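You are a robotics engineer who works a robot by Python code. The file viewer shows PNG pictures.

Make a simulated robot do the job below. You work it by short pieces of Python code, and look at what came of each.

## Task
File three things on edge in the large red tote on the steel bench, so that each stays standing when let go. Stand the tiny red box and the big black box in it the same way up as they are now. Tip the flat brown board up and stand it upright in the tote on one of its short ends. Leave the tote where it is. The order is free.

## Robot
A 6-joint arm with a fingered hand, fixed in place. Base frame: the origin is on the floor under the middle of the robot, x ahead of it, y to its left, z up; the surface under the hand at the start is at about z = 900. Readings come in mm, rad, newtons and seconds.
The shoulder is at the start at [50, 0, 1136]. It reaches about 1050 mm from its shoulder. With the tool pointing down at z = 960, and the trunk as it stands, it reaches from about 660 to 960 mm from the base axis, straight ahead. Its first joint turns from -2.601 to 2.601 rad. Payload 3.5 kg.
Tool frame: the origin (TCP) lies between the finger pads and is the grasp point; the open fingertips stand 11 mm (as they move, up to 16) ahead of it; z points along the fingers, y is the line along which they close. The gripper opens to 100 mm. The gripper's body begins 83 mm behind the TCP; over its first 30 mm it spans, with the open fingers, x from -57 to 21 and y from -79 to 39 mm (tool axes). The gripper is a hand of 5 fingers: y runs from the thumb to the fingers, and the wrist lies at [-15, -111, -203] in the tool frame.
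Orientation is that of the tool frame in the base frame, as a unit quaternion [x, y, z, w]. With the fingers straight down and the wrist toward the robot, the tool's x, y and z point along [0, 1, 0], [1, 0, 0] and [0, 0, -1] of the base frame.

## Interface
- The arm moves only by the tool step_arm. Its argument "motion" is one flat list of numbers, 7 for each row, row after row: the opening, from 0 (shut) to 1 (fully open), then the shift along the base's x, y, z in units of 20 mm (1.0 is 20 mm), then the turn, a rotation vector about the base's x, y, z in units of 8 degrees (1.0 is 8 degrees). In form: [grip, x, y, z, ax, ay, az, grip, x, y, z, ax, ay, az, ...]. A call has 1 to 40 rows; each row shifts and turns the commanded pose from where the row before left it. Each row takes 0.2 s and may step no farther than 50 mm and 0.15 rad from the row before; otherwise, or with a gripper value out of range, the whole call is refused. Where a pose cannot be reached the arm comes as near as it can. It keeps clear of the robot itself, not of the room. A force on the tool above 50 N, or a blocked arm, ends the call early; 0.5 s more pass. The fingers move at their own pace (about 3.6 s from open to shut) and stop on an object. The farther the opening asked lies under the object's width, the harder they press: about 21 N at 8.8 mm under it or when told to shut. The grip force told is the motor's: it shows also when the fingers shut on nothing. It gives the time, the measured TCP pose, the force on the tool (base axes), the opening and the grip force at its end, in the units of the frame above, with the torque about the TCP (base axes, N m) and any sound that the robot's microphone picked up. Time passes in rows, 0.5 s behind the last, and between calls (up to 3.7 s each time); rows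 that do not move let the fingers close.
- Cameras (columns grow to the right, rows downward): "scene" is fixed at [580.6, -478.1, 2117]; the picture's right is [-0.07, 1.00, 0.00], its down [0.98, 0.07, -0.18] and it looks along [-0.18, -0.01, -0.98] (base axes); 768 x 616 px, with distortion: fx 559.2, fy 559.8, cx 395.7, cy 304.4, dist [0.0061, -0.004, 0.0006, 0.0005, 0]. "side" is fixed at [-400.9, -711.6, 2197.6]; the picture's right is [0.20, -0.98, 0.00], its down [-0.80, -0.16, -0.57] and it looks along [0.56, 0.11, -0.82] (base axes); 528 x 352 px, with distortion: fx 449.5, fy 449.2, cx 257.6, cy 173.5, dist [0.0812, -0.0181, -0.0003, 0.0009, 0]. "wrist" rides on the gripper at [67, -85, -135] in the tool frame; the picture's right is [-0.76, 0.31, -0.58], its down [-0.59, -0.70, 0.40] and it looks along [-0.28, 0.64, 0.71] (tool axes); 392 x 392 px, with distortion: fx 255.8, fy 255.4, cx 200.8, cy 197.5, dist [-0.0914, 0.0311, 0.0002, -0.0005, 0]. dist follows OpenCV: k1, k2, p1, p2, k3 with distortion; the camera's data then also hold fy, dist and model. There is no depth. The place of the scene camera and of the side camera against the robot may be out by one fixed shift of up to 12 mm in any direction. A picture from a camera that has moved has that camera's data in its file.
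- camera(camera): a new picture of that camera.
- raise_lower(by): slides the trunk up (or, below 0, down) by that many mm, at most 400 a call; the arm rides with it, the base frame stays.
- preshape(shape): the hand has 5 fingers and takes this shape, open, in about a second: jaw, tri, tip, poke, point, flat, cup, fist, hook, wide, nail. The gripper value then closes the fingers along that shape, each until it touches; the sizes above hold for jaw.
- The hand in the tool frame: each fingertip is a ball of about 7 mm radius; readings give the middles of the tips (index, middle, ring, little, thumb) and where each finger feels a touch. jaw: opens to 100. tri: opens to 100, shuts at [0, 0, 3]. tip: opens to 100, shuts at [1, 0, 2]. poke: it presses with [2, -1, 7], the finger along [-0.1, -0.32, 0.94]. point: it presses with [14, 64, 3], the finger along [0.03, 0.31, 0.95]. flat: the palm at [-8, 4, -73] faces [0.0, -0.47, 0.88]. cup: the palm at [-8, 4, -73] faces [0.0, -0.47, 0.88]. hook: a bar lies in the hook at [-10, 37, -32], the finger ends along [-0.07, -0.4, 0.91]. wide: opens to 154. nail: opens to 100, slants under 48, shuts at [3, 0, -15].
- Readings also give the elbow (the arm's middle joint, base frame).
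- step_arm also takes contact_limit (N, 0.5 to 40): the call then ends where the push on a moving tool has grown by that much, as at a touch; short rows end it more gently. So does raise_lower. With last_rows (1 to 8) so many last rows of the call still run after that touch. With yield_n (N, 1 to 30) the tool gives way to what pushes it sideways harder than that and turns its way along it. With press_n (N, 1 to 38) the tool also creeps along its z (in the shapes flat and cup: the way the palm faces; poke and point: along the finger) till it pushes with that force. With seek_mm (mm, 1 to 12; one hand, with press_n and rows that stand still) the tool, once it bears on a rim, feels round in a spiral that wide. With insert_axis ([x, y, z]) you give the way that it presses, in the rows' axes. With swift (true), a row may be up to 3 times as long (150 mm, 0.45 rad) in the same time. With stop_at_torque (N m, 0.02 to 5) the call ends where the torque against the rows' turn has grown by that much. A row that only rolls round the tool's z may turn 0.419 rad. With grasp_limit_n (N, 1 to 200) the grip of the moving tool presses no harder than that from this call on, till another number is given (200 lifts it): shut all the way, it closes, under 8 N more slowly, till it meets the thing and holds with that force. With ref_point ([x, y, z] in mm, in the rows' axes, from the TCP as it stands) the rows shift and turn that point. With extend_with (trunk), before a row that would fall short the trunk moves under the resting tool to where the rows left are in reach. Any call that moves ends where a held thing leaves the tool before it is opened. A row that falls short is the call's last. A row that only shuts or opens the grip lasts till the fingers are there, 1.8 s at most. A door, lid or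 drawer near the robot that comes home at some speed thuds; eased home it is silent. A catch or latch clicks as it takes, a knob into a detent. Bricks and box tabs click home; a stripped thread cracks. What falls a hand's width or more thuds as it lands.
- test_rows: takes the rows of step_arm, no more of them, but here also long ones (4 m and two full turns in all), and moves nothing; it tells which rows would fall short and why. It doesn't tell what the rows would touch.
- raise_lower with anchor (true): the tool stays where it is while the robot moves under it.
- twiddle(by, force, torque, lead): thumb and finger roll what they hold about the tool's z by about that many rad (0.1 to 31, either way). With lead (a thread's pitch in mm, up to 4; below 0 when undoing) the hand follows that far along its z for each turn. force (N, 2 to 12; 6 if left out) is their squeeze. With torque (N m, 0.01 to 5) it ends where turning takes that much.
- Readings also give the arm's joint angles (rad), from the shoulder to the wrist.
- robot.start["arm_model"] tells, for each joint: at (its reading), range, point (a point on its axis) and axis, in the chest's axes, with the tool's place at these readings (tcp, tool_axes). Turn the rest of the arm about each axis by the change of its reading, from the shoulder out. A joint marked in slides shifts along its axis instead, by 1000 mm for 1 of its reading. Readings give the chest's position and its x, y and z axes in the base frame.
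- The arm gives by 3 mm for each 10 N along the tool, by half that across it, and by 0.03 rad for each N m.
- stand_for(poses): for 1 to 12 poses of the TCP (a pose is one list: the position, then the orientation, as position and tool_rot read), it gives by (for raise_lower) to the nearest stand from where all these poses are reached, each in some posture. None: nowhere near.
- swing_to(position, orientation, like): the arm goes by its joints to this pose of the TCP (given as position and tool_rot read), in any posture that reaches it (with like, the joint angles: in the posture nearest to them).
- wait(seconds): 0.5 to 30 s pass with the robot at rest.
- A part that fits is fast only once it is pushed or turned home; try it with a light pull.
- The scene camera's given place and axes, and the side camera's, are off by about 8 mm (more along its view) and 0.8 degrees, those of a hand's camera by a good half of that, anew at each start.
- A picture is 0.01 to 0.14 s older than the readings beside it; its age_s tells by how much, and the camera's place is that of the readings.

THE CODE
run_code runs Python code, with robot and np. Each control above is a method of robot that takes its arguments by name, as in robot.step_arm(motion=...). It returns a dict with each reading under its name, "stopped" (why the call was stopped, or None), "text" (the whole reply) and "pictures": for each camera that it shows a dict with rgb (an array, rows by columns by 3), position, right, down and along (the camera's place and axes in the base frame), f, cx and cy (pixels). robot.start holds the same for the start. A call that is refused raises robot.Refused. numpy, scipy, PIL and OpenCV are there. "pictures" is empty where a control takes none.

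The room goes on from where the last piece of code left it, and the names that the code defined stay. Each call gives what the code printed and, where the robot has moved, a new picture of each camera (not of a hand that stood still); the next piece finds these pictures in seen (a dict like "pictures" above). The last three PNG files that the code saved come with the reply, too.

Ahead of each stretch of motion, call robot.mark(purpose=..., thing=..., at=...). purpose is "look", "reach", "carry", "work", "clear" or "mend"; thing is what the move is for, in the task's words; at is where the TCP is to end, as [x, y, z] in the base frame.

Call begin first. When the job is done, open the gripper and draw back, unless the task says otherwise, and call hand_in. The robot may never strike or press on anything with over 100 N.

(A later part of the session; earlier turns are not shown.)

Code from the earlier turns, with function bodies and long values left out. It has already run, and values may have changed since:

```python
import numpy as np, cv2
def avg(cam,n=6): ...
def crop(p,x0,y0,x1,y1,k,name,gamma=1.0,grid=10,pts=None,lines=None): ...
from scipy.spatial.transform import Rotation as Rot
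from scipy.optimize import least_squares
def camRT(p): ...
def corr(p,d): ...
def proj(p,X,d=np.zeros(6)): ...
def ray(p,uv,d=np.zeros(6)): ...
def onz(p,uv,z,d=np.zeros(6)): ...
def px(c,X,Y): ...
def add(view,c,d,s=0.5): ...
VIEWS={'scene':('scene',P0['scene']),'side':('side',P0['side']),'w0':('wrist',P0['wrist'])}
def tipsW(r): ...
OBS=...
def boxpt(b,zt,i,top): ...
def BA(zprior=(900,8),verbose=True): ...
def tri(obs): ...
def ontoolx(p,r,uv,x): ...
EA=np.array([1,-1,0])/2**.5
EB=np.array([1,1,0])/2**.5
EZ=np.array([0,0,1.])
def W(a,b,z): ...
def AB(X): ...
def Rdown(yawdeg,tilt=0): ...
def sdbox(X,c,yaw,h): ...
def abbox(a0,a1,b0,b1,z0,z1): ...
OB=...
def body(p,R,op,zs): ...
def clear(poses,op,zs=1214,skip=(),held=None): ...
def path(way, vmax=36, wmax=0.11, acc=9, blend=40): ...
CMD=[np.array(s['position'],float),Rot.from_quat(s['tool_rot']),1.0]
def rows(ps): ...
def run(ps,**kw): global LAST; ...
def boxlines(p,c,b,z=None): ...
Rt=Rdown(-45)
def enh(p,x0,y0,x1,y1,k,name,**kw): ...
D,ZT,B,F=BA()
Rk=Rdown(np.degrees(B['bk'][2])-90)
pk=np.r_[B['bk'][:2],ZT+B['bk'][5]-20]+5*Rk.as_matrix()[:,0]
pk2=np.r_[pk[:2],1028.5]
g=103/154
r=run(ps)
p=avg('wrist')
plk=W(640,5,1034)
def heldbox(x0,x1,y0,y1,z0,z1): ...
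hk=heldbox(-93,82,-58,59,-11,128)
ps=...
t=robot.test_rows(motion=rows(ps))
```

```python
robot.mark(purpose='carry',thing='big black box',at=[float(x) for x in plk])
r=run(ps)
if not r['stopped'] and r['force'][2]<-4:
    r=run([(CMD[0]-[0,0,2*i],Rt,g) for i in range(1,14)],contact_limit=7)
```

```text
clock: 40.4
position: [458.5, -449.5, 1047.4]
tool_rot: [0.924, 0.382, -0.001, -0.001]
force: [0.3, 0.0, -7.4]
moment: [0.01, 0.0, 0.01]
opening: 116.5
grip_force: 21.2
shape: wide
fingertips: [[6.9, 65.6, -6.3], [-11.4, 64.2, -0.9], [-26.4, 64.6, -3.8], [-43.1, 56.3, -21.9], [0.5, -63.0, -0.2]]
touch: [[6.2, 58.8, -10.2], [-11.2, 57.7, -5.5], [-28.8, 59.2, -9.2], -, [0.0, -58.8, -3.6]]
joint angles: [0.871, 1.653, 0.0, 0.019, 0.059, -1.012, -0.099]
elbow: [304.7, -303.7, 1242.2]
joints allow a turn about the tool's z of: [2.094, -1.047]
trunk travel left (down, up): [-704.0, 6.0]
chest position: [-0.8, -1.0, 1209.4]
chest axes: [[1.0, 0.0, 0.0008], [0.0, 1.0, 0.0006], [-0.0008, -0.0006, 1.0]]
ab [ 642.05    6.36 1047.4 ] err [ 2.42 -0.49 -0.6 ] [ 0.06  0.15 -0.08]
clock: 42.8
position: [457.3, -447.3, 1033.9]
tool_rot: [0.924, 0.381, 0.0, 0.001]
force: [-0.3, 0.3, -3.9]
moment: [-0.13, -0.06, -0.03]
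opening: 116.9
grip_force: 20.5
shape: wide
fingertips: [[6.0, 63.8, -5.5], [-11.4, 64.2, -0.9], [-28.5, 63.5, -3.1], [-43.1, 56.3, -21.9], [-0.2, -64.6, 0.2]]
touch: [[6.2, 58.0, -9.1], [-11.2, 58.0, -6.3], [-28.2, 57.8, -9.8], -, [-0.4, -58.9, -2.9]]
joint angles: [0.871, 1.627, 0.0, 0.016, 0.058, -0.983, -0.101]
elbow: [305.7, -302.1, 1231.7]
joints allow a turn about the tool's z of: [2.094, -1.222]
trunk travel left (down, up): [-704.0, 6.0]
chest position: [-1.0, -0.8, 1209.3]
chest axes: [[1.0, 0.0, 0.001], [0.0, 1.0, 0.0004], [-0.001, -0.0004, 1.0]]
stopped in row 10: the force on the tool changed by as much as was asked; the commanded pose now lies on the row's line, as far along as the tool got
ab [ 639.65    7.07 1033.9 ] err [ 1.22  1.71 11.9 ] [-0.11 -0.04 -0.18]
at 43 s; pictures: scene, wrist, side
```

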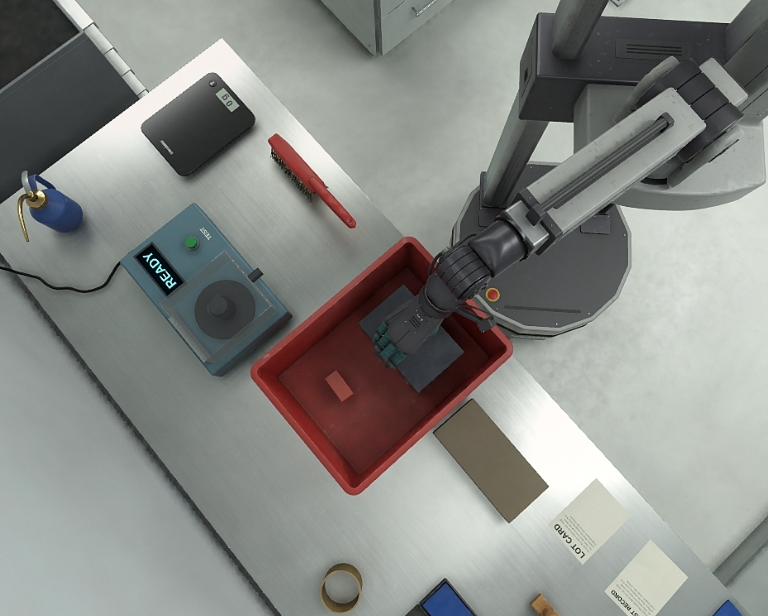

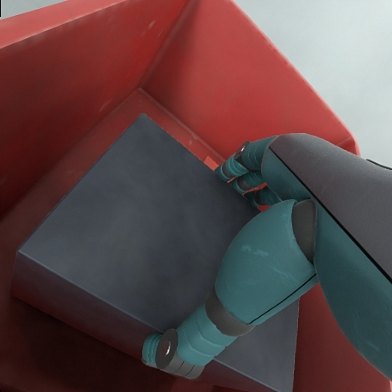

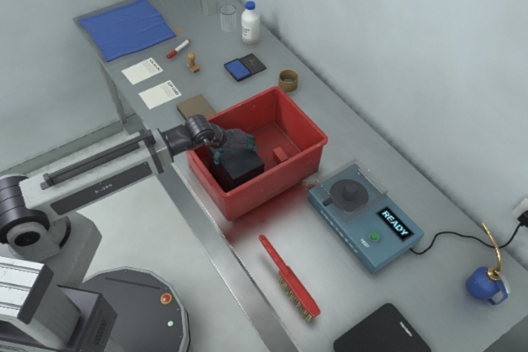

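```python
CMD[0]=np.r_[plk[:2],1034.0];CMD[1]=Rt
here=CMD[0]-[0,0,1.0];go=130/154
robot.mark(purpose='clear',thing='big black box',at=[float(x) for x in here])
r=run([(here,Rt,g),(here,Rt,go),(here,Rt,go)])
OB['bk']=abbox(582,700,-89,89,907,1046);OB['rd']=abbox(790,824,-64,4,907,950)
TH=21;yb=np.degrees(B['bd'][2])-90;Rb=Rdown(yb,-TH)
ub=np.array([np.cos(B['bd'][2]),np.sin(B['bd'][2]),0]);piv=np.r_[B['bd'][:2],ZT]-ub*B['bd'][3]/2
pb=piv+ub*188+[0,0,12]
ps=path([(here,Rt,go),(here+[0,0,100],Rt,go),(W(660,260,1135),Rdown(yb,-12),go),(pb+[0,0,110],Rb,go),(pb+[0,0,50],Rb,go)],blend=45)
print(len(ps),clear([q[:2] for q in ps],130,1208,skip=['bk']))
t=robot.test_rows(motion=rows(ps));print(t['text'])
```

```text
clock: 44.3
position: [456.2, -447.6, 1033.3]
tool_rot: [0.924, 0.381, -0.001, -0.001]
force: [-0.1, -0.3, 0.3]
mean force: [0.02, 0.12, -0.11]
moment: [0.0, 0.0, 0.04]
opening: 128.7
grip_force: 0.1
shape: wide
fingertips: [[6.3, 71.6, -9.8], [-10.5, 71.9, -4.9], [-27.9, 72.6, -9.3], [-44.0, 66.3, -31.0], [-0.6, -72.5, -3.5]]
joint angles: [0.871, 1.625, 0.0, 0.017, 0.059, -0.984, -0.101]
elbow: [307.4, -304.3, 1233.3]
joints allow a turn about the tool's z of: [2.094, -1.222]
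trunk travel left (down, up): [-704.0, 6.0]
chest position: [-1.2, -0.6, 1209.4]
chest axes: [[1.0, 0.0, 0.0011], [0.0, 1.0, 0.0002], [-0.0011, -0.0002, 1.0]]
ab [ 639.08    6.08 1033.3 ] err [0.12 1.41 0.3 ] [ 0.06  0.15 -0.18]
20 {'arm': (115, 'near'), 'wrist': (102, 'near'), 'neck': (66, 'near'), 'palm': (79, 'bd'), 'cam': (80, 'near'), 'thumb': (30, 'bd'), 'fing': (31, 'bd')}
every row is in reach
fingertips at the last pose, as now bent (base frame): [[786.0, -266.0, 971.0], [774.0, -279.0, 973.0], [764.0, -289.0, 982.0], [755.0, -290.0, 1008.0], [681.0, -168.0, 968.0]]
at 44 s; pictures: scene, wrist, side
```

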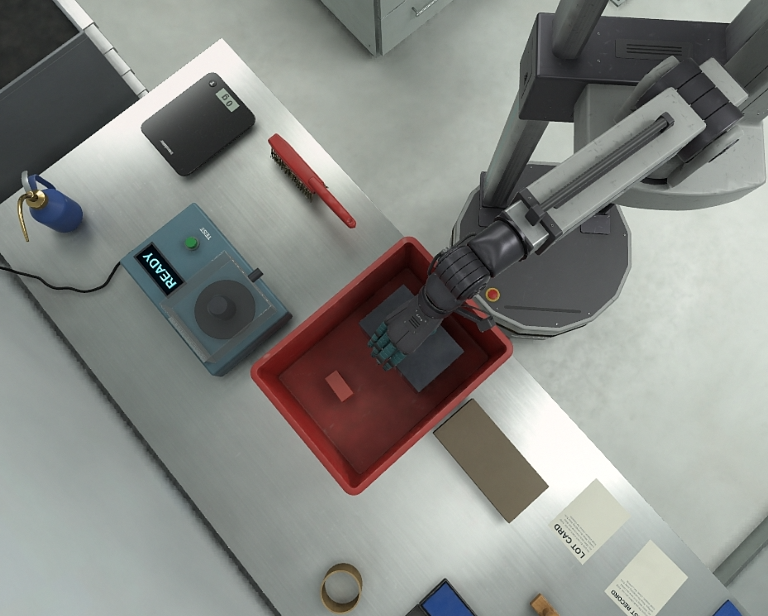

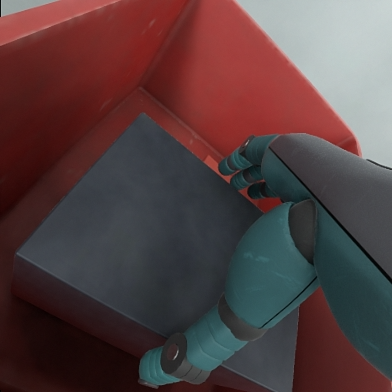

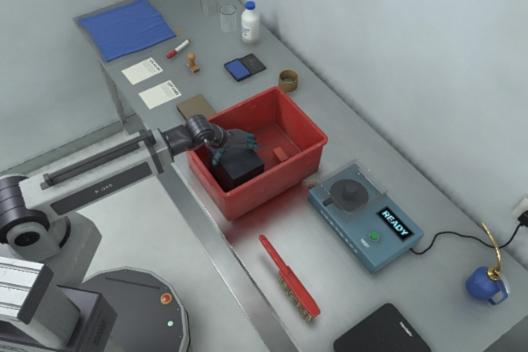

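```python
robot.mark(purpose='reach',thing='flat brown board',at=[float(x) for x in pb])
r=run(ps);r8=r
P8={c:avg(c) for c in('scene','side','wrist')}
pts=np.r_[boxlines(P8['wrist'],'wrist',B['bd']),proj(P8['wrist'],tipsW(r),D['wrist'])];print(pts)
crop(P8['wrist'],60,130,392,392,3,'a.png',0.7,pts=pts,grid=20)
```

```text
clock: 49.3
position: [729.9, -222.3, 963.0]
tool_rot: [0.91, 0.37, -0.171, 0.069]
force: [0.7, -0.3, 0.3]
moment: [-0.01, 0.01, 0.01]
opening: 129.0
grip_force: 0.0
shape: wide
fingertips: [[6.3, 71.6, -9.8], [-11.2, 72.0, -5.5], [-27.9, 72.6, -9.3], [-44.0, 66.7, -31.8], [0.5, -71.9, -4.1]]
joint angles: [0.155, 1.492, 0.0, 0.176, -0.689, -1.197, 0.681]
elbow: [597.6, -84.3, 1164.9]
joints allow a turn about the tool's z of: [1.396, -1.745]
trunk travel left (down, up): [-704.0, 6.0]
chest position: [-1.6, -0.2, 1209.1]
chest axes: [[1.0, 0.0, 0.0004], [0.0, 1.0, -0.0003], [-0.0004, 0.0003, 1.0]]
ab [673.31 358.93 963.  ] err [ 0.46 -0.42 -1.22] [-0.14  0.23  0.35]
[[245.32 397.09]
 [ 76.27 288.43]
 [159.42 162.42]
 [263.05 299.08]
 [223.33 390.46]
 [ 53.57 285.59]
 [137.19 169.69]
 [244.41 297.94]
 [226.72 166.48]
 [238.59 181.48]
 [255.62 190.87]
 [288.5  196.3 ]
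 [156.85 363.32]]
at 49 s; pictures: scene, wrist, side, a.png
```

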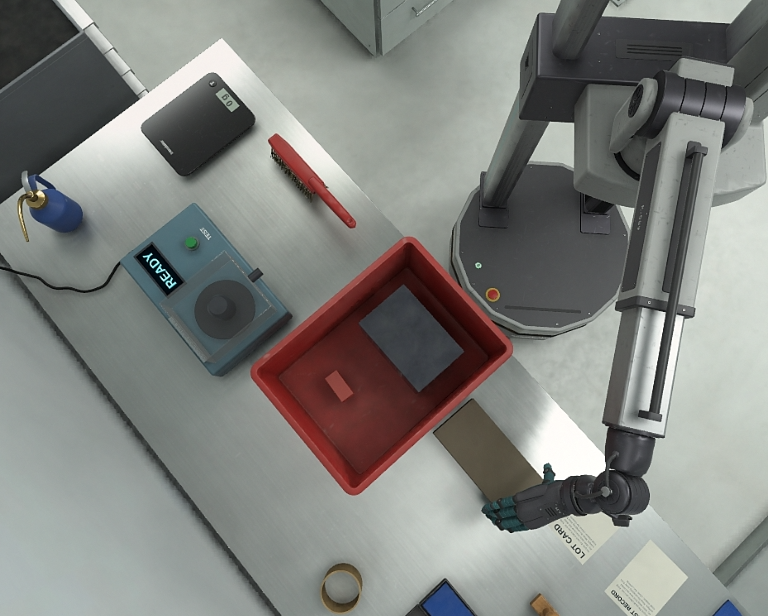

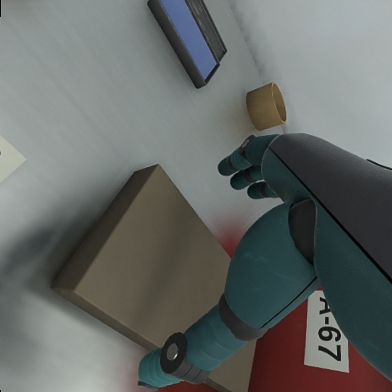

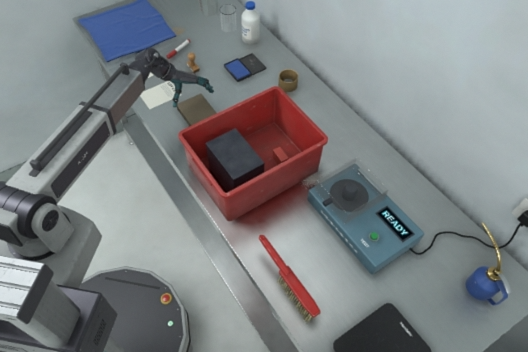

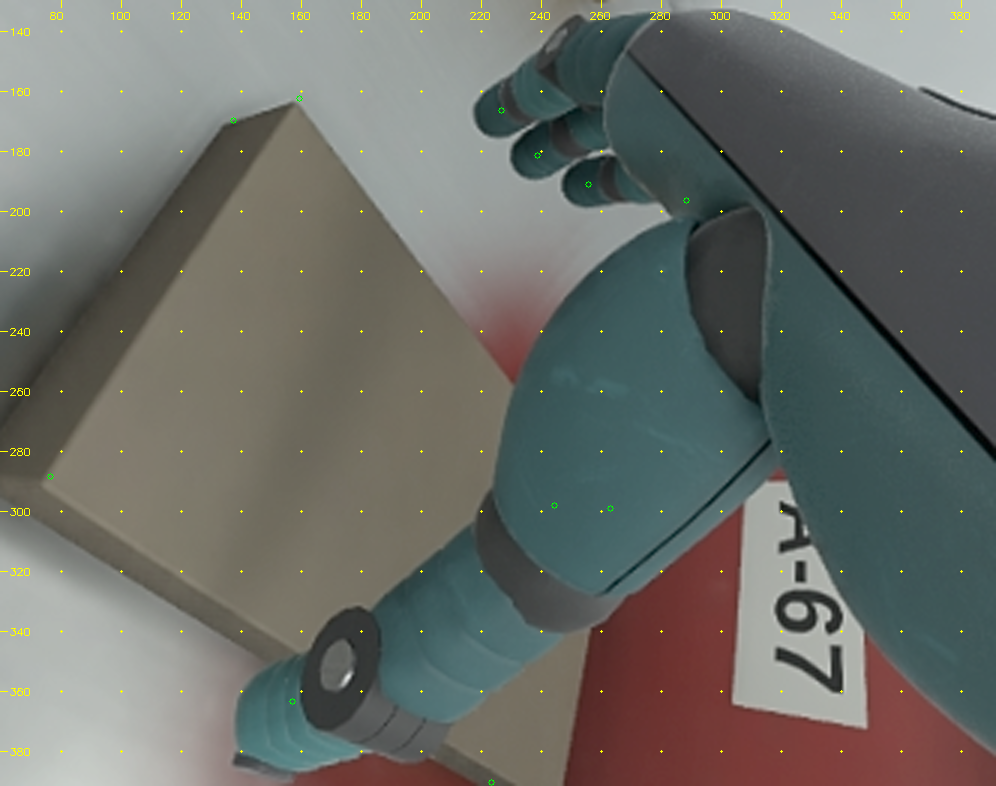

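```python
VIEWS['w8']=('wrist',P8['wrist'])
add('w8',(60,130,3),{'bd1t':(41,485),'bd2t':(297,100),'bd2b':(224,125)},0.8)
OBS+=[('w8','bd1b',(50.5,287.5),1.0),('w8','c4',(26.5,159),1.0)]
D,ZT,B,F=BA()
yb=np.degrees(B['bd'][2])-90;Rb=Rdown(yb,-TH)
ub=np.array([np.cos(B['bd'][2]),np.sin(B['bd'][2]),0]);piv=np.r_[B['bd'][:2],ZT]-ub*B['bd'][3]/2
pb=piv+ub*188+[0,0,12]
ax=Rb.as_matrix()[:,1]
Lb,Wb,Hb=B['bd'][3:]
bp=np.array([piv+ub*l+ax*w+EZ*h for l in np.linspace(0,Lb,24) for w in np.linspace(-Wb/2,Wb/2,5) for h in(0,Hb)])
hb=Rb.inv().apply(bp-pb)
def tipped(phi,lift=0,back=0):
    Q=Rot.from_rotvec(ax*np.radians(phi));return piv+Q.apply(pb-piv)+EZ*lift+ub*back,Q*Rb
gb=94/154
Rf=Rdown(-45,90-TH);pf=W(792,100,ZT+5+188)
way=[(*tipped(f,l,bk),gb) for f,l,bk in[(0,0,0),(10,1,0),(20,1,0),(30,1,0),(40,1,1),(50,2,3),(60,25,14),(72,90,25),(84,170,25),(90,225,0)]]+[(pf+[0,0,222],Rf,gb),(pf+[0,0,20],Rf,gb)]
ps=path(way,vmax=28,wmax=.09,acc=6,blend=25)
print(len(ps),clear([q[:2] for q in ps],112,1208,skip=['bd'],held=hb))
print([clear([q[:2]],112,1208,skip=['bd'],held=hb)['held'][0] for q in ps])
print(clear([(pf,Rf)],130,1208,skip=['bd'],held=hb))
t=robot.test_rows(motion=rows(way+[(pf,Rf,gb),(pf+W(0,-50,30),Rf,gb),(pf+W(-30,-70,160),Rf,gb)]));print(t['text'])
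```

```text
rms 0.5414870876338642 zt 900.5093646178954 0.892427475976781
scene [ 4.04  9.4  11.88] [-0.14  0.19  0.29]
side [-6.48 -7.95 -2.24] [-0.42 -0.26  0.07]
wrist [ 2.   -0.18  0.04] [-0.32  0.13 -0.08]
bd [ 676.25 -272.02    0.77  229.13  110.05   27.53] 43.998031747664605 [0.49 0.66 0.   0.62 0.45 0.8 ]
rd [ 780.98 -347.62    1.27   59.26   29.45   43.34] 72.51648256830447 [0.52 0.61 0.01 0.48 0.44 0.8 ]
bk [ 132.8  -830.27    1.06  174.12  115.84  139.86] 60.97893816808805 [0.51 0.74 0.   0.74 0.62 1.12]
btn [ 274.63 -917.84  982.58]
c1 [700.37 -48.28 900.98]
c2 [771.85  22.34 900.93]
c3 [870.66 -76.37 901.01]
c4 [ 799.11 -146.72  900.89]
c5 [812.85  60.1  901.01]
c6 [880.08 134.2  901.  ]
c8 [916.38 -33.46 901.02]
f2 [ 537.17 -725.9   904.98]
f3 [ 725.44 -536.4   904.5 ]
ink1 [ 916.86 -351.65  914.04]
ink2 [ 960.51 -394.91  914.12]
[(('w0', 'ink1'), np.float64(2.4))]
38 {'arm': (56, 'right'), 'wrist': (42, 'right'), 'neck': (62, 'left'), 'palm': (44, 'left'), 'cam': (121, 'bk'), 'thumb': (44, 'left'), 'fing': (36, 'far'), 'held': (2, 'left')}
[19, 18, 16, 15, 12, 10, 8, 6, 4, 3, 2, 2, 4, 8, 11, 14, 17, 18, 17, 17, 13, 24, 41, 50, 50, 51, 52, 53, 41, 26, 26, 26, 26, 26, 26, 26, 26, 26]
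{'arm': (38, 'right'), 'wrist': (24, 'right'), 'neck': (52, 'bk'), 'palm': (54, 'bk'), 'cam': (101, 'bk'), 'thumb': (32, 'left'), 'fing': (27, 'far'), 'held': (26, 'left')}
every row is in reach
fingertips at the last pose, as now bent (base frame): [[606.0, -572.0, 1262.0], [605.0, -575.0, 1245.0], [599.0, -581.0, 1230.0], [576.0, -597.0, 1224.0], [506.0, -468.0, 1255.0]]
at 49 s; pictures: scene, wrist, side
```

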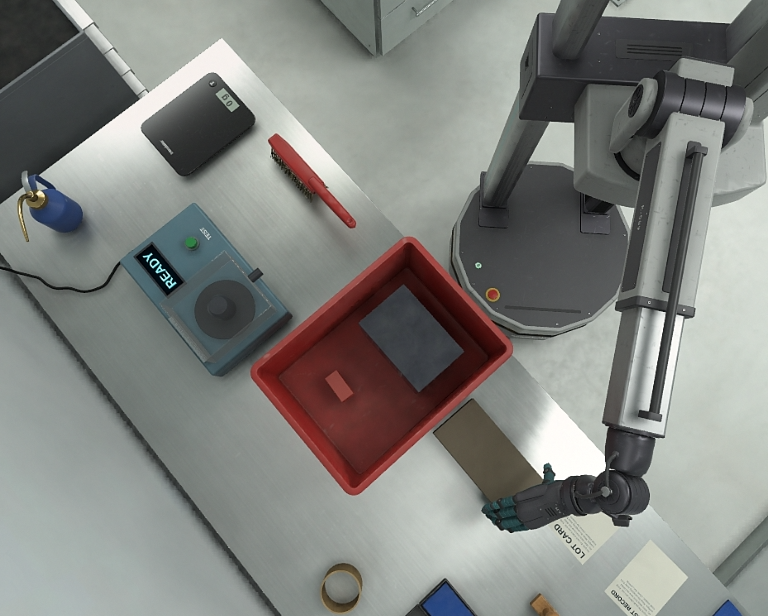

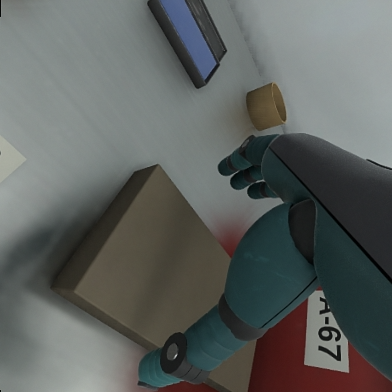

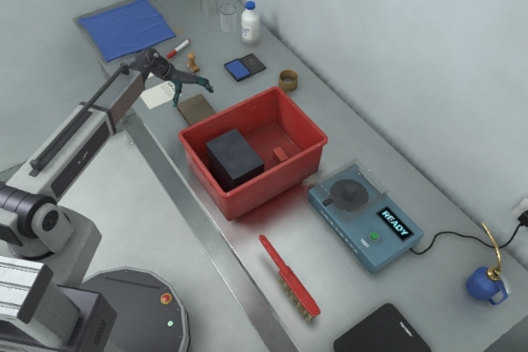

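```python
robot.mark(purpose='reach',thing='flat brown board',at=[float(x) for x in pb])
gp=126/154
ps=path([tuple(CMD),(pb+[0,0,30],Rb,gp),(pb,Rb,gp)],vmax=10,acc=5,blend=5)
r=run(ps,contact_limit=6)
if not r['stopped']:
    gb=96/154
    r=run([(pb,Rb,gb)]*4)
r9=r;P9={c:avg(c) for c in('scene','side','wrist')}
pts=np.r_[boxlines(P9['wrist'],'wrist',B['bd']),proj(P9['wrist'],tipsW(r),D['wrist'])];print(pts)
crop(P9['wrist'],60,110,392,392,3,'a.png',0.7,pts=pts,grid=20)
```

```text
clock: 52.0
position: [730.0, -219.6, 911.4]
tool_rot: [0.91, 0.37, -0.171, 0.069]
force: [0.3, -0.3, -0.1]
moment: [-0.02, 0.0, 0.0]
opening: 125.9
grip_force: 0.0
shape: wide
fingertips: [[5.9, 69.7, -8.3], [-11.2, 69.8, -4.2], [-27.5, 70.0, -8.3], [-44.5, 64.9, -29.7], [-0.1, -72.1, -3.9]]
joint angles: [0.154, 1.415, 0.0, 0.182, -0.71, -1.14, 0.737]
elbow: [596.6, -82.9, 1124.7]
joints allow a turn about the tool's z of: [1.396, -1.92]
trunk travel left (down, up): [-704.0, 6.0]
chest position: [-1.6, -0.2, 1209.1]
chest axes: [[1.0, 0.0, 0.0004], [0.0, 1.0, -0.0004], [-0.0004, 0.0004, 1.0]]
ab [671.47 360.91 911.4 ] err [ 0.92  1.41 -1.11] [-0.14  0.23  0.24]
clock: 53.7
position: [730.4, -220.2, 913.4]
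tool_rot: [0.911, 0.37, -0.168, 0.07]
force: [-0.6, 0.9, 8.0]
mean force: [0.52, -0.26, 3.98]
moment: [0.03, -0.08, 0.08]
opening: 108.9
grip_force: 13.5
shape: wide
fingertips: [[6.2, 65.3, -3.6], [-11.3, 58.9, 0.8], [-27.8, 57.8, -1.0], [-43.3, 52.2, -19.5], [0.7, -63.2, -0.5]]
touch: [[8.5, 51.7, -19.4], [-11.1, 51.9, 1.0], [-26.3, 52.4, -5.6], -, [0.0, -57.6, -4.0]]
joint angles: [0.154, 1.417, 0.0, 0.182, -0.709, -1.138, 0.735]
elbow: [596.8, -85.5, 1123.8]
joints allow a turn about the tool's z of: [1.396, -1.92]
trunk travel left (down, up): [-704.0, 6.0]
chest position: [-1.1, 1.5, 1209.2]
chest axes: [[1.0, 0.0, 0.001], [0.0, 1.0, -0.0006], [-0.001, 0.0006, 1.0]]
ab [672.18 360.77 913.4 ] err [1.32 0.81 0.89] [-0.11 -0.15  0.24]
[[292.75 413.14]
 [135.7  299.94]
 [209.56 149.21]
 [301.47 302.42]
 [264.95 404.88]
 [ 98.72 295.37]
 [179.31 158.87]
 [279.11 301.28]
 [218.72 177.22]
 [228.86 197.48]
 [244.06 209.05]
 [272.35 216.9 ]
 [157.9  346.93]]
at 54 s; pictures: scene, wrist, side, a.png
```

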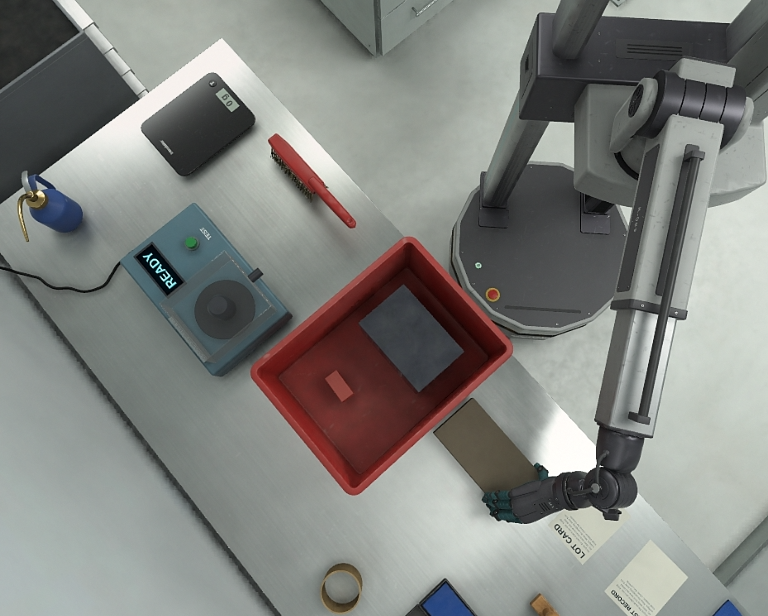

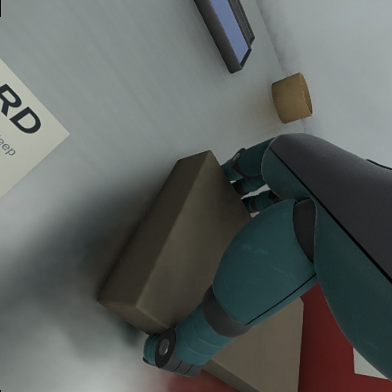

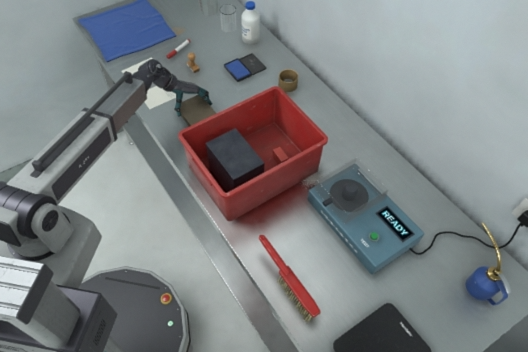

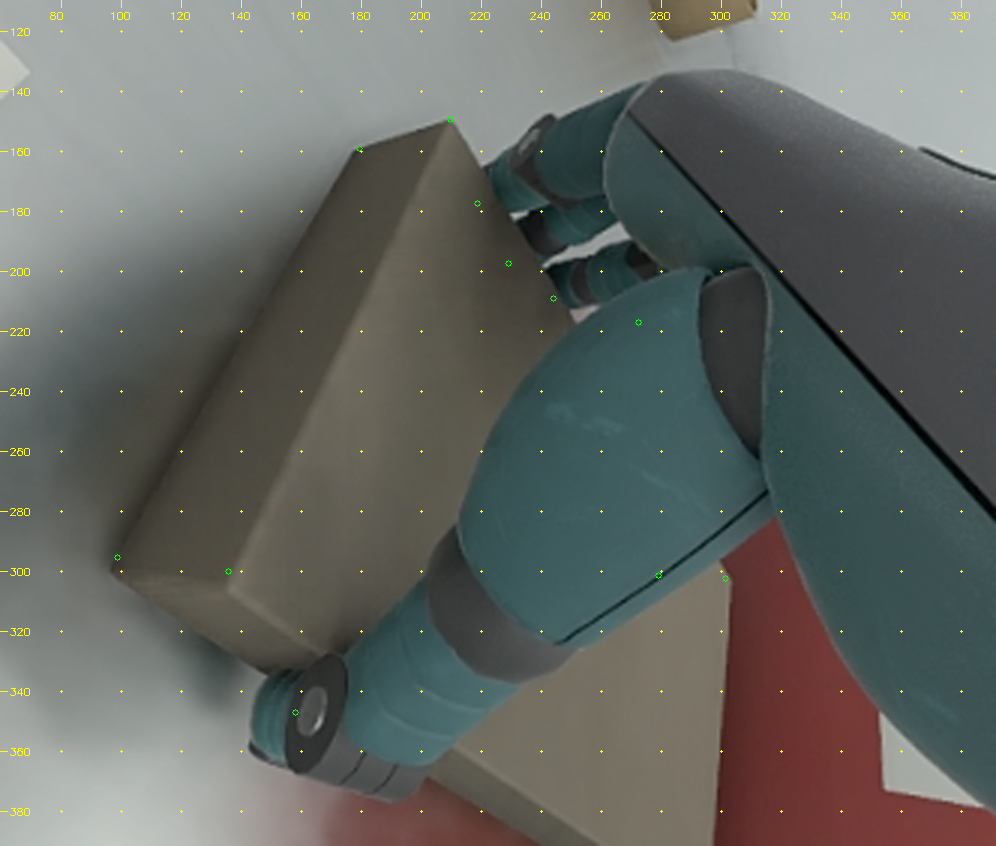

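```python
robot.mark(purpose='carry',thing='flat brown board',at=[float(x) for x in pf])
way=[(*tipped(f,l,bk),gb) for f,l,bk in[(0,0,0),(8,1.5,0),(16,2,.5),(24,2,1),(32,2,2),(40,2,3),(48,2,4)]]
ps=path(way,vmax=20,wmax=.09,acc=4,blend=8)
r=run(ps);r10=r
P10={c:avg(c) for c in('scene','side','wrist')}
R9=Rot.from_quat(r9['tool_rot']);corn9=R9.inv().apply(np.array([boxpt(B['bd'],ZT,i,t) for t in(True,False) for i in range(4)])-r9['position'])
def heldW(r,c=None): return Rot.from_quat(r['tool_rot']).apply(corn9 if c is None else c)+r['position']
crop(P10['wrist'],60,110,392,392,3,'a.png',0.7,pts=proj(P10['wrist'],heldW(r),D['wrist']),grid=20)
```

```text
clock: 57.2
position: [680.7, -266.6, 1050.1]
tool_rot: [0.901, 0.367, 0.216, -0.086]
force: [1.1, -0.6, -1.5]
moment: [0.04, 0.06, 0.08]
opening: 106.2
grip_force: 21.2
shape: wide
fingertips: [[5.0, 63.6, -3.1], [-11.3, 58.1, 2.6], [-27.8, 57.8, -1.0], [-43.3, 52.2, -19.5], [-0.3, -62.2, 1.4]]
touch: [[7.1, 52.9, -18.3], [-10.7, 52.6, 0.1], [-27.2, 53.4, -4.9], -, [-0.2, -57.3, -6.4]]
joint angles: [0.499, 1.599, 0.0, 0.065, 0.227, -0.845, 0.374]
elbow: [441.8, -212.2, 1221.7]
joints allow a turn about the tool's z of: [2.094, -2.618]
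trunk travel left (down, up): [-704.0, 6.0]
chest position: [-1.0, -0.4, 1209.1]
chest axes: [[1.0, 0.0, 0.0006], [0.0, 1.0, 0.0], [-0.0006, 0.0, 1.0]]
ab [ 669.84  292.81 1050.1 ] err [-0.09  1.04 -0.15] [-0.23 -0.06  0.28]
at 57 s; pictures: scene, wrist, side, a.png
```

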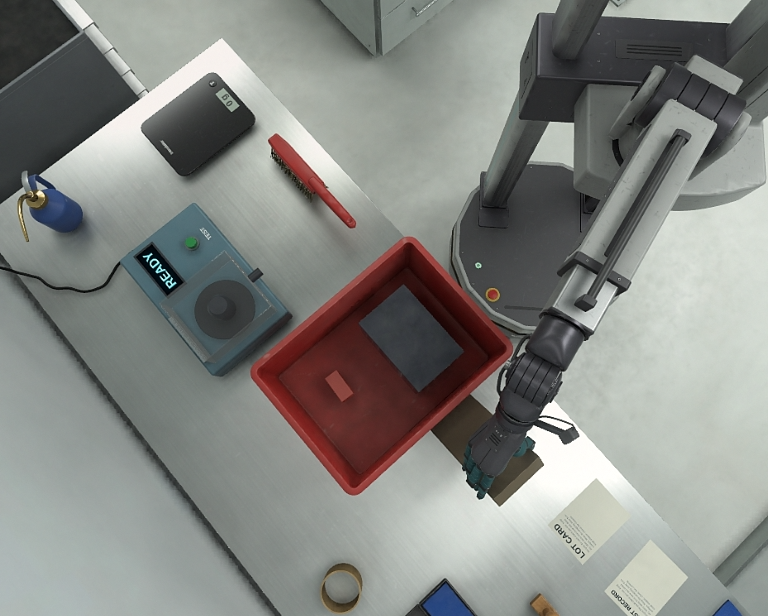

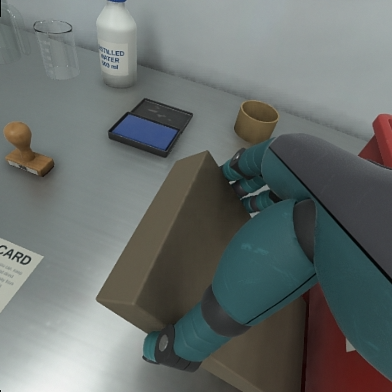

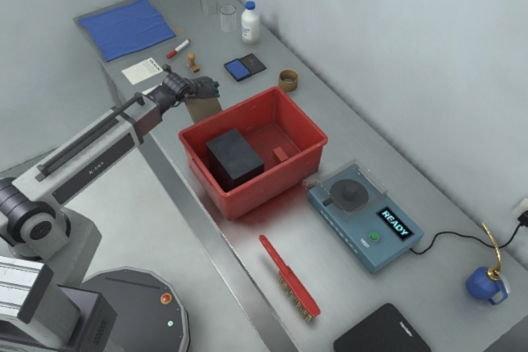

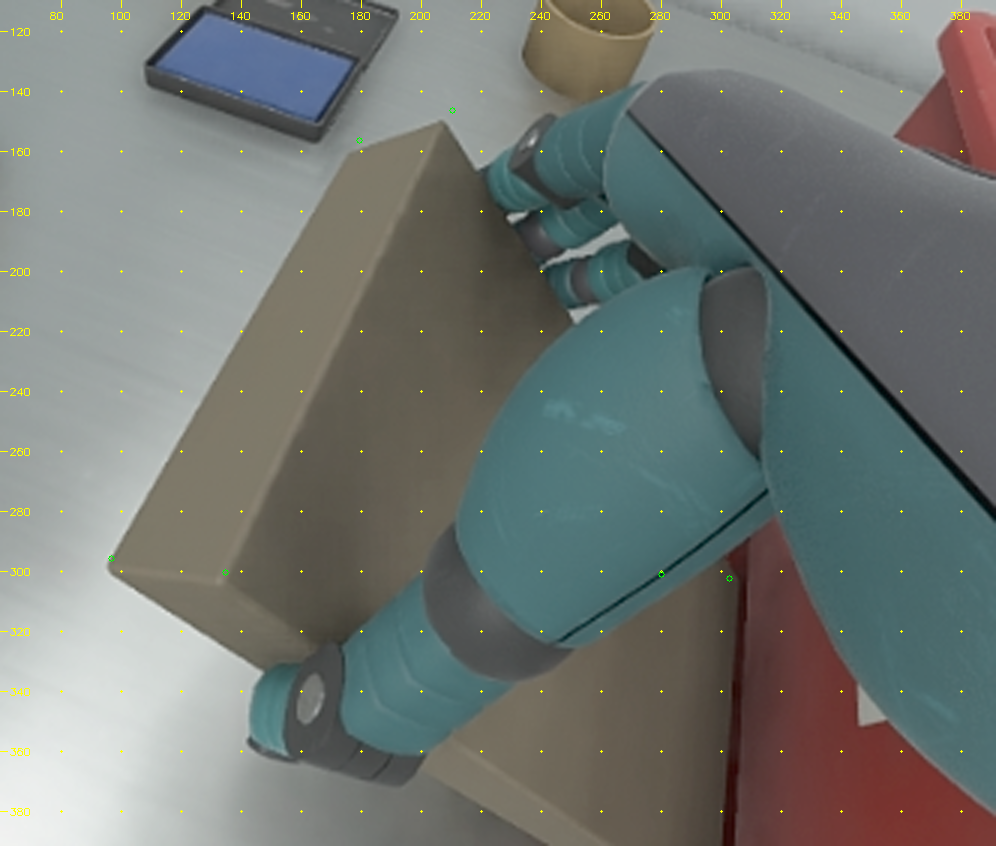

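```python
way=[tuple(CMD)]+[(*tipped(f,l,bk),gb) for f,l,bk in[(58,22,16),(70,85,30),(82,165,32),(90,228,8)]]+[(pf+[0,0,224],Rf,gb),(pf+[0,0,190],Rf,gb)]
ps=path(way,vmax=28,wmax=.09,acc=6,blend=25)
print(len(ps),clear([q[:2] for q in ps],112,1208,skip=['bd'],held=hb))
print([clear([q[:2]],112,1208,skip=['bd'],held=hb)['held'][0] for q in ps])
t=robot.test_rows(motion=rows(ps));assert 'every row' in t['text']
r=run(ps);r11=r
P11={c:avg(c) for c in('scene','side','wrist')}
crop(P11['wrist'],60,110,392,392,3,'a.png',0.7,pts=proj(P11['wrist'],heldW(r),D['wrist']),grid=20)
u=proj(P11['scene'],heldW(r),D['scene']);print(u);crop(P11['scene'],340,380,470,510,7,'b.png',0.7,pts=u)
u=proj(P11['side'],heldW(r),D['side']);print(u);crop(P11['side'],200,0,320,120,8,'c.png',0.7,pts=u)
```

```text
22 {'arm': (101, 'near'), 'wrist': (91, 'left'), 'neck': (67, 'left'), 'palm': (49, 'left'), 'cam': (129, 'left'), 'thumb': (101, 'left'), 'fing': (58, 'left'), 'held': (3, 'left')}
[3, 5, 7, 10, 14, 18, 22, 23, 23, 23, 20, 26, 42, 52, 53, 53, 54, 55, 49, 41, 34, 33]
clock: 62.6
position: [631.7, -487.9, 1283.3]
tool_rot: [0.762, 0.314, 0.524, -0.217]
force: [-0.1, -0.1, -3.8]
moment: [0.0, -0.03, -0.02]
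opening: 105.4
grip_force: 20.8
shape: wide
fingertips: [[5.3, 62.7, -3.2], [-11.1, 57.6, 3.2], [-28.6, 58.0, -0.2], [-43.3, 52.2, -19.5], [-0.2, -62.8, 0.5]]
touch: [[7.0, 52.9, -15.0], [-11.0, 52.1, -0.9], [-27.8, 53.0, -3.3], -, [-0.1, -58.2, -4.7]]
joint angles: [0.979, 1.77, 0.0, 0.19, 1.157, -1.178, 0.127]
elbow: [363.7, -462.5, 1320.5]
joints allow a turn about the tool's z of: [1.745, -1.047]
trunk travel left (down, up): [-704.0, 6.0]
chest position: [-1.7, -0.6, 1208.6]
chest axes: [[1.0, 0.0, 0.0007], [0.0, 1.0, 0.0007], [-0.0007, -0.0007, 1.0]]
ab [ 791.68  101.68 1283.3 ] err [ 0.96  1.42 -0.21] [ 0.11  0.02 -0.15]
[[403.2  405.35]
 [404.97 405.1 ]
 [343.9  459.91]
 [356.15 447.55]
 [413.5  417.25]
 [418.32 420.52]
 [357.18 475.87]
 [366.41 459.78]]
[[244.39 113.07]
 [242.5   58.6 ]
 [273.99  44.43]
 [271.81  99.57]
 [239.91 107.93]
 [237.38  53.19]
 [268.7   39.29]
 [267.21  94.65]]
at 63 s; pictures: scene, wrist, side, a.png, b.png, c.png
```

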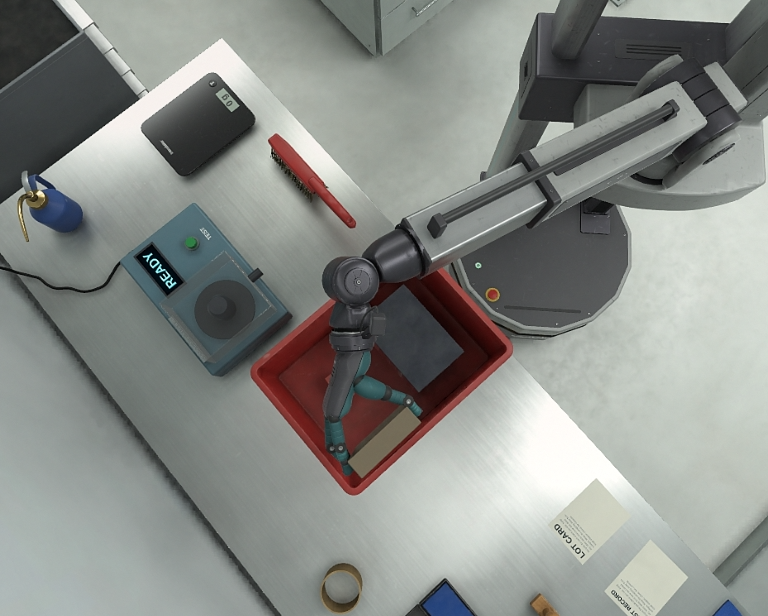

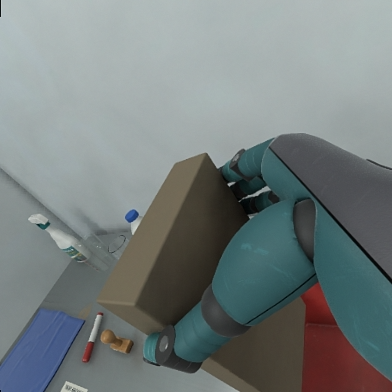

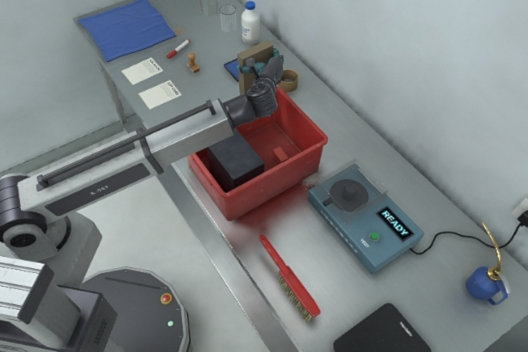

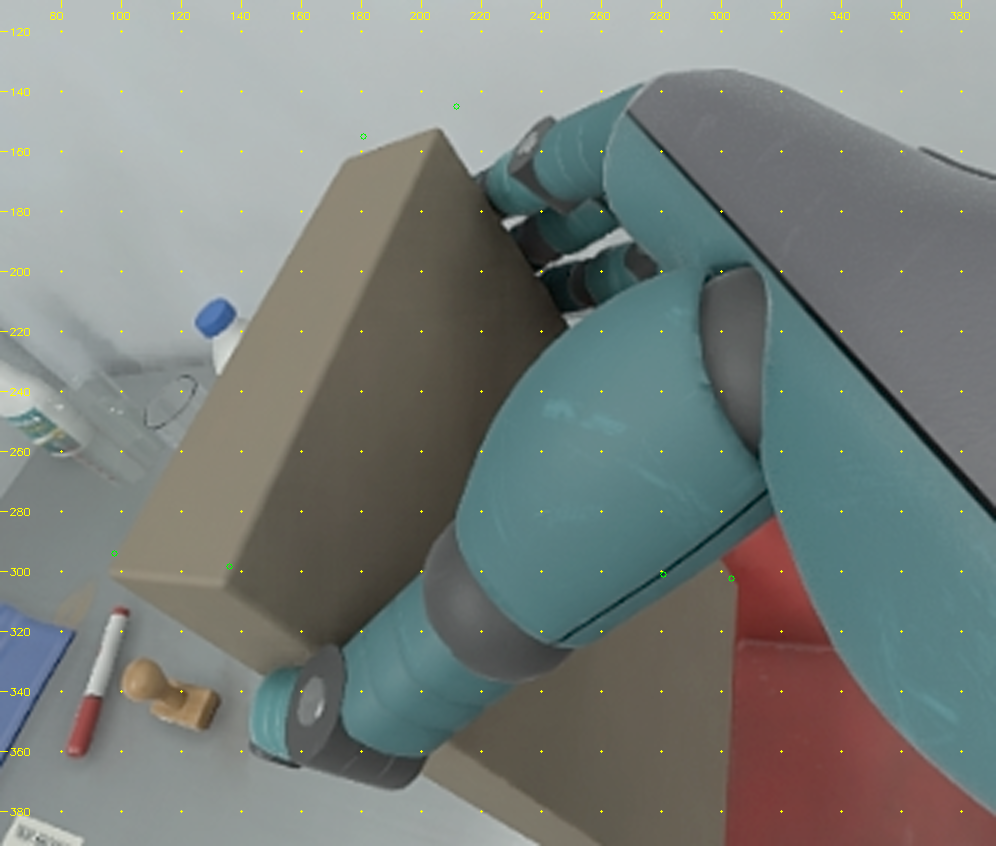

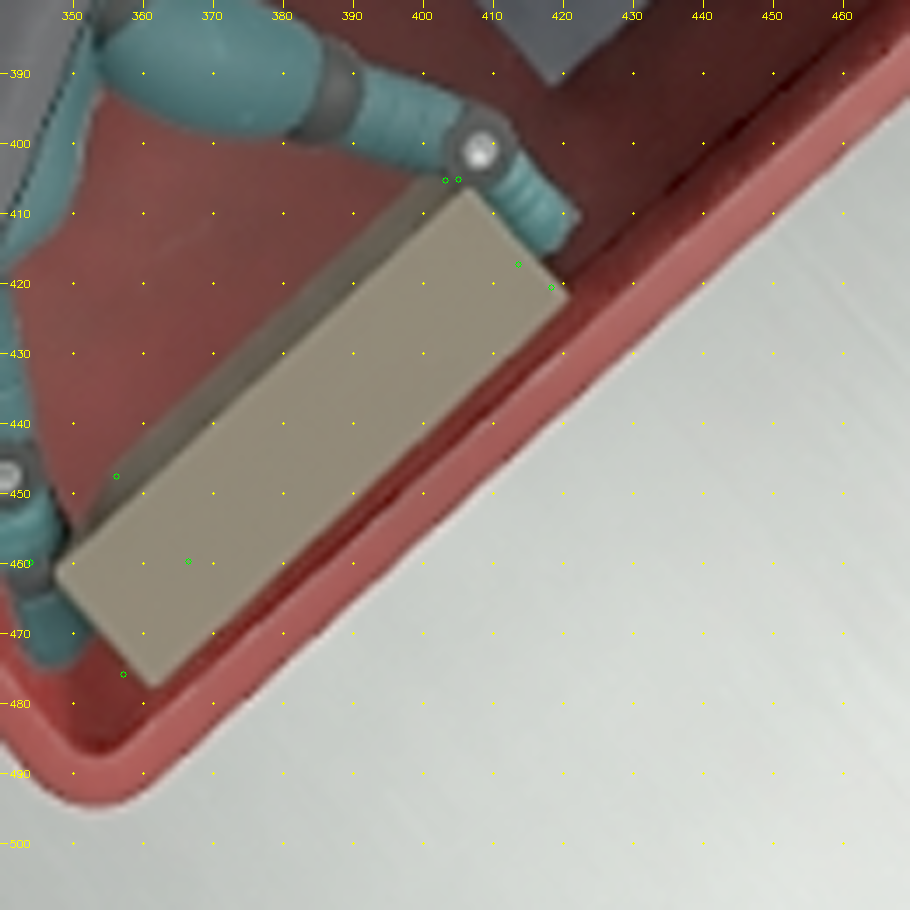

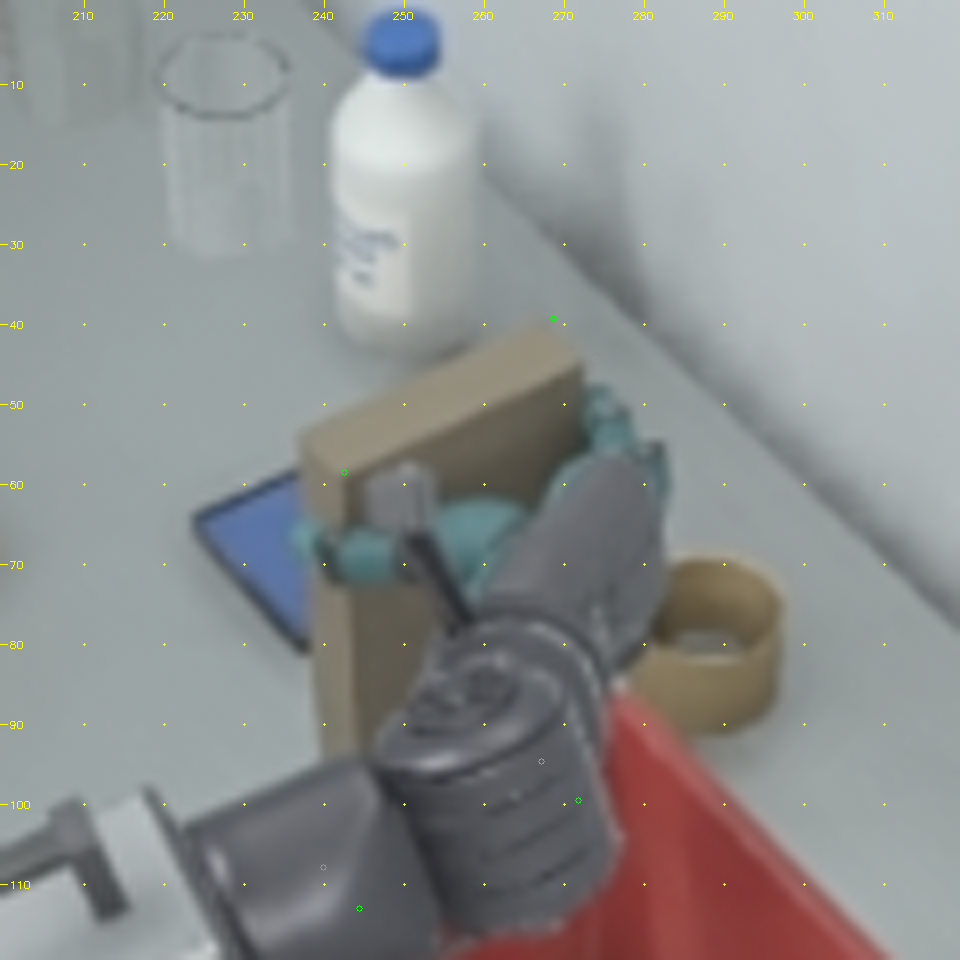

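```python
loc={f'{i}{t}':np.array([sx*Lb/2,sy*Wb/2,(Hb/2 if t=='t' else -Hb/2)]) for i,(sx,sy) in enumerate([(-1,1),(1,1),(1,-1),(-1,-1)]) for t in'tb'}
def fitboard(P,pts,edges,c0):
    Rn=Rot.from_matrix(np.c_[EZ,-EA,-EB])
    def res(x):
        R=Rot.from_rotvec(x[3:])*Rn;X=lambda k:R.apply(loc[k])+x[:3];o=[]
        for cam,k,uv,sg in pts: o+=list((proj(P[cam],X(k),D[cam])[0]-uv)/sg)
        for cam,k1,k2,uv,sg in edges:
            t,v=ray(P[cam],uv,D[cam]);n=np.cross(X(k1)-t,X(k2)-t);o.append(n@v/np.linalg.norm(n)*P[cam]['f']/sg)
        return np.array(o)
    o=least_squares(res,np.r_[c0,0,0,0],x_scale='jac');sd=np.sqrt(np.diag(np.linalg.inv(o.jac.T@o.jac)))
    print('centre ab',AB(o.x[:3]),'rot about a,b,z',np.degrees(AB(o.x[3:])),'sd',np.degrees(sd[3:]),'rms',np.sqrt(np.mean(o.fun**2)).round(2))
    return o.x[:3],Rot.from_rotvec(o.x[3:]),Rn
a_=(60,110,3);b_=(340,380,7);c_=(200,0,8)
pw=[('wrist',k,px(a_,*v),1) for k,v in{'1t':(224,587),'2t':(439,126),'2b':(345,160),'1b':(110,575),'3t':(738,580)}.items()]
ew=[('wrist','0t','3t',px(a_,727,840),1),('wrist','1t','0t',px(a_,600,845),1),('wrist','1b','0b',px(a_,535,843),1)]
psn=[('scene',k,px(b_,*v),.7) for k,v in{'1t':(468,185),'1b':(571,297),'2b':(152,688),'2t':(54,570)}.items()]
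es=[('scene','0t','3t',px(b_,425,177),.7),('scene','0t','3t',px(b_,120,470),.7)]
psd=[('side',k,px(c_,*v),.7) for k,v in{'1t':(343,477),'1b':(298,433),'2t':(586,360)}.items()]
ed=[('side','1t','0t',px(c_,354,745),.7),('side','1b','0b',px(c_,317,750),.7)]
c0=heldW(r).mean(0)
fw=fitboard(P11,pw,ew,c0);fs=fitboard(P11,psn,es,c0);f2=fitboard(P11,psn+psd,es+ed,c0);fa=fitboard(P11,pw+psn+psd,ew+es+ed,c0)
```

```text
centre ab [ 789.18  101.44 1205.4 ] rot about a,b,z [-1.9   0.12  1.73] sd [0.22 0.23 0.46] rms 0.56
centre ab [ 753.25  100.05 1256.22] rot about a,b,z [-1.46 18.1   1.73] sd [3.4  3.3  0.44] rms 0.36
centre ab [ 789.8   101.71 1204.63] rot about a,b,z [-1.53  0.19  1.2 ] sd [0.52 0.58 0.42] rms 0.67
centre ab [ 789.39  101.64 1205.3 ] rot about a,b,z [-1.72  0.11  1.44] sd [0.17 0.19 0.3 ] rms 0.73
at 63 s; pictures: none, as the robot has not moved
```

```python
Rf2=Rot.from_rotvec(np.radians(W(1.75,-0.1,-1.2)))*CMD[1]
pf2=W(794,100,1098)
robot.mark(purpose='carry',thing='flat brown board',at=[float(x) for x in pf2])
ps=path([tuple(CMD),(pf2+[0,0,90],Rf2,gb),(pf2+[0,0,10],Rf2,gb)],vmax=26,acc=6,blend=20)
print(len(ps),clear([q[:2] for q in ps]+[(pf2,Rf2)],112,1208,skip=['bd'],held=hb))
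r=run(ps);r12=r
P12={c:avg(c) for c in('scene','side','wrist')}
cW=(fa[1]*fa[2]).apply(np.array(list(loc.values())))+fa[0]
corn11=Rot.from_quat(r11['tool_rot']).inv().apply(cW-r11['position'])
crop(P12['wrist'],60,110,392,392,3,'a.png',0.7,pts=[o[2] for o in pw]+[o[3] for o in ew],grid=20)
X=heldW(r,corn11);d=X[2]-X[0];print('lean deg',np.degrees(AB(d)/Lb)[:2],'bottom',AB(X[[0,1,6,7]]))
```

```text
12 {'arm': (37, 'right'), 'wrist': (23, 'right'), 'neck': (52, 'bk'), 'palm': (54, 'bk'), 'cam': (101, 'bk'), 'thumb': (33, 'left'), 'fing': (34, 'left'), 'held': (19, 'left')}
clock: 65.5
position: [632.0, -490.2, 1109.4]
tool_rot: [0.755, 0.306, 0.539, -0.217]
force: [0.0, 0.1, -5.6]
moment: [-0.03, -0.04, -0.02]
opening: 104.6
grip_force: 21.4
shape: wide
fingertips: [[5.1, 61.4, -3.3], [-11.1, 57.6, 3.2], [-27.5, 58.4, -1.4], [-43.3, 52.2, -19.5], [-0.6, -61.0, 0.9]]
touch: [[5.7, 52.2, -11.5], [-11.2, 52.8, -2.2], [-28.5, 53.7, -2.5], -, [-1.7, -56.6, -3.1]]
joint angles: [0.983, 1.497, 0.0, 0.178, 1.311, -1.075, -0.145]
elbow: [358.3, -464.5, 1167.7]
joints allow a turn about the tool's z of: [2.094, -1.047]
trunk travel left (down, up): [-704.0, 6.0]
chest position: [-1.7, -0.6, 1208.6]
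chest axes: [[1.0, 0.0, 0.0007], [0.0, 1.0, 0.0008], [-0.0007, -0.0008, 1.0]]
ab [ 793.52  100.27 1109.4 ] err [-0.15  0.53  1.4 ] [ 0.14 -0.21  0.24]
lean deg [-0.14 -0.2 ] bottom [[736.98  88.91 916.68]
 [736.68 116.44 916.78]
 [847.02  90.1  916.96]
 [846.72 117.64 917.05]]
at 65 s; pictures: scene, wrist, side, a.png
```

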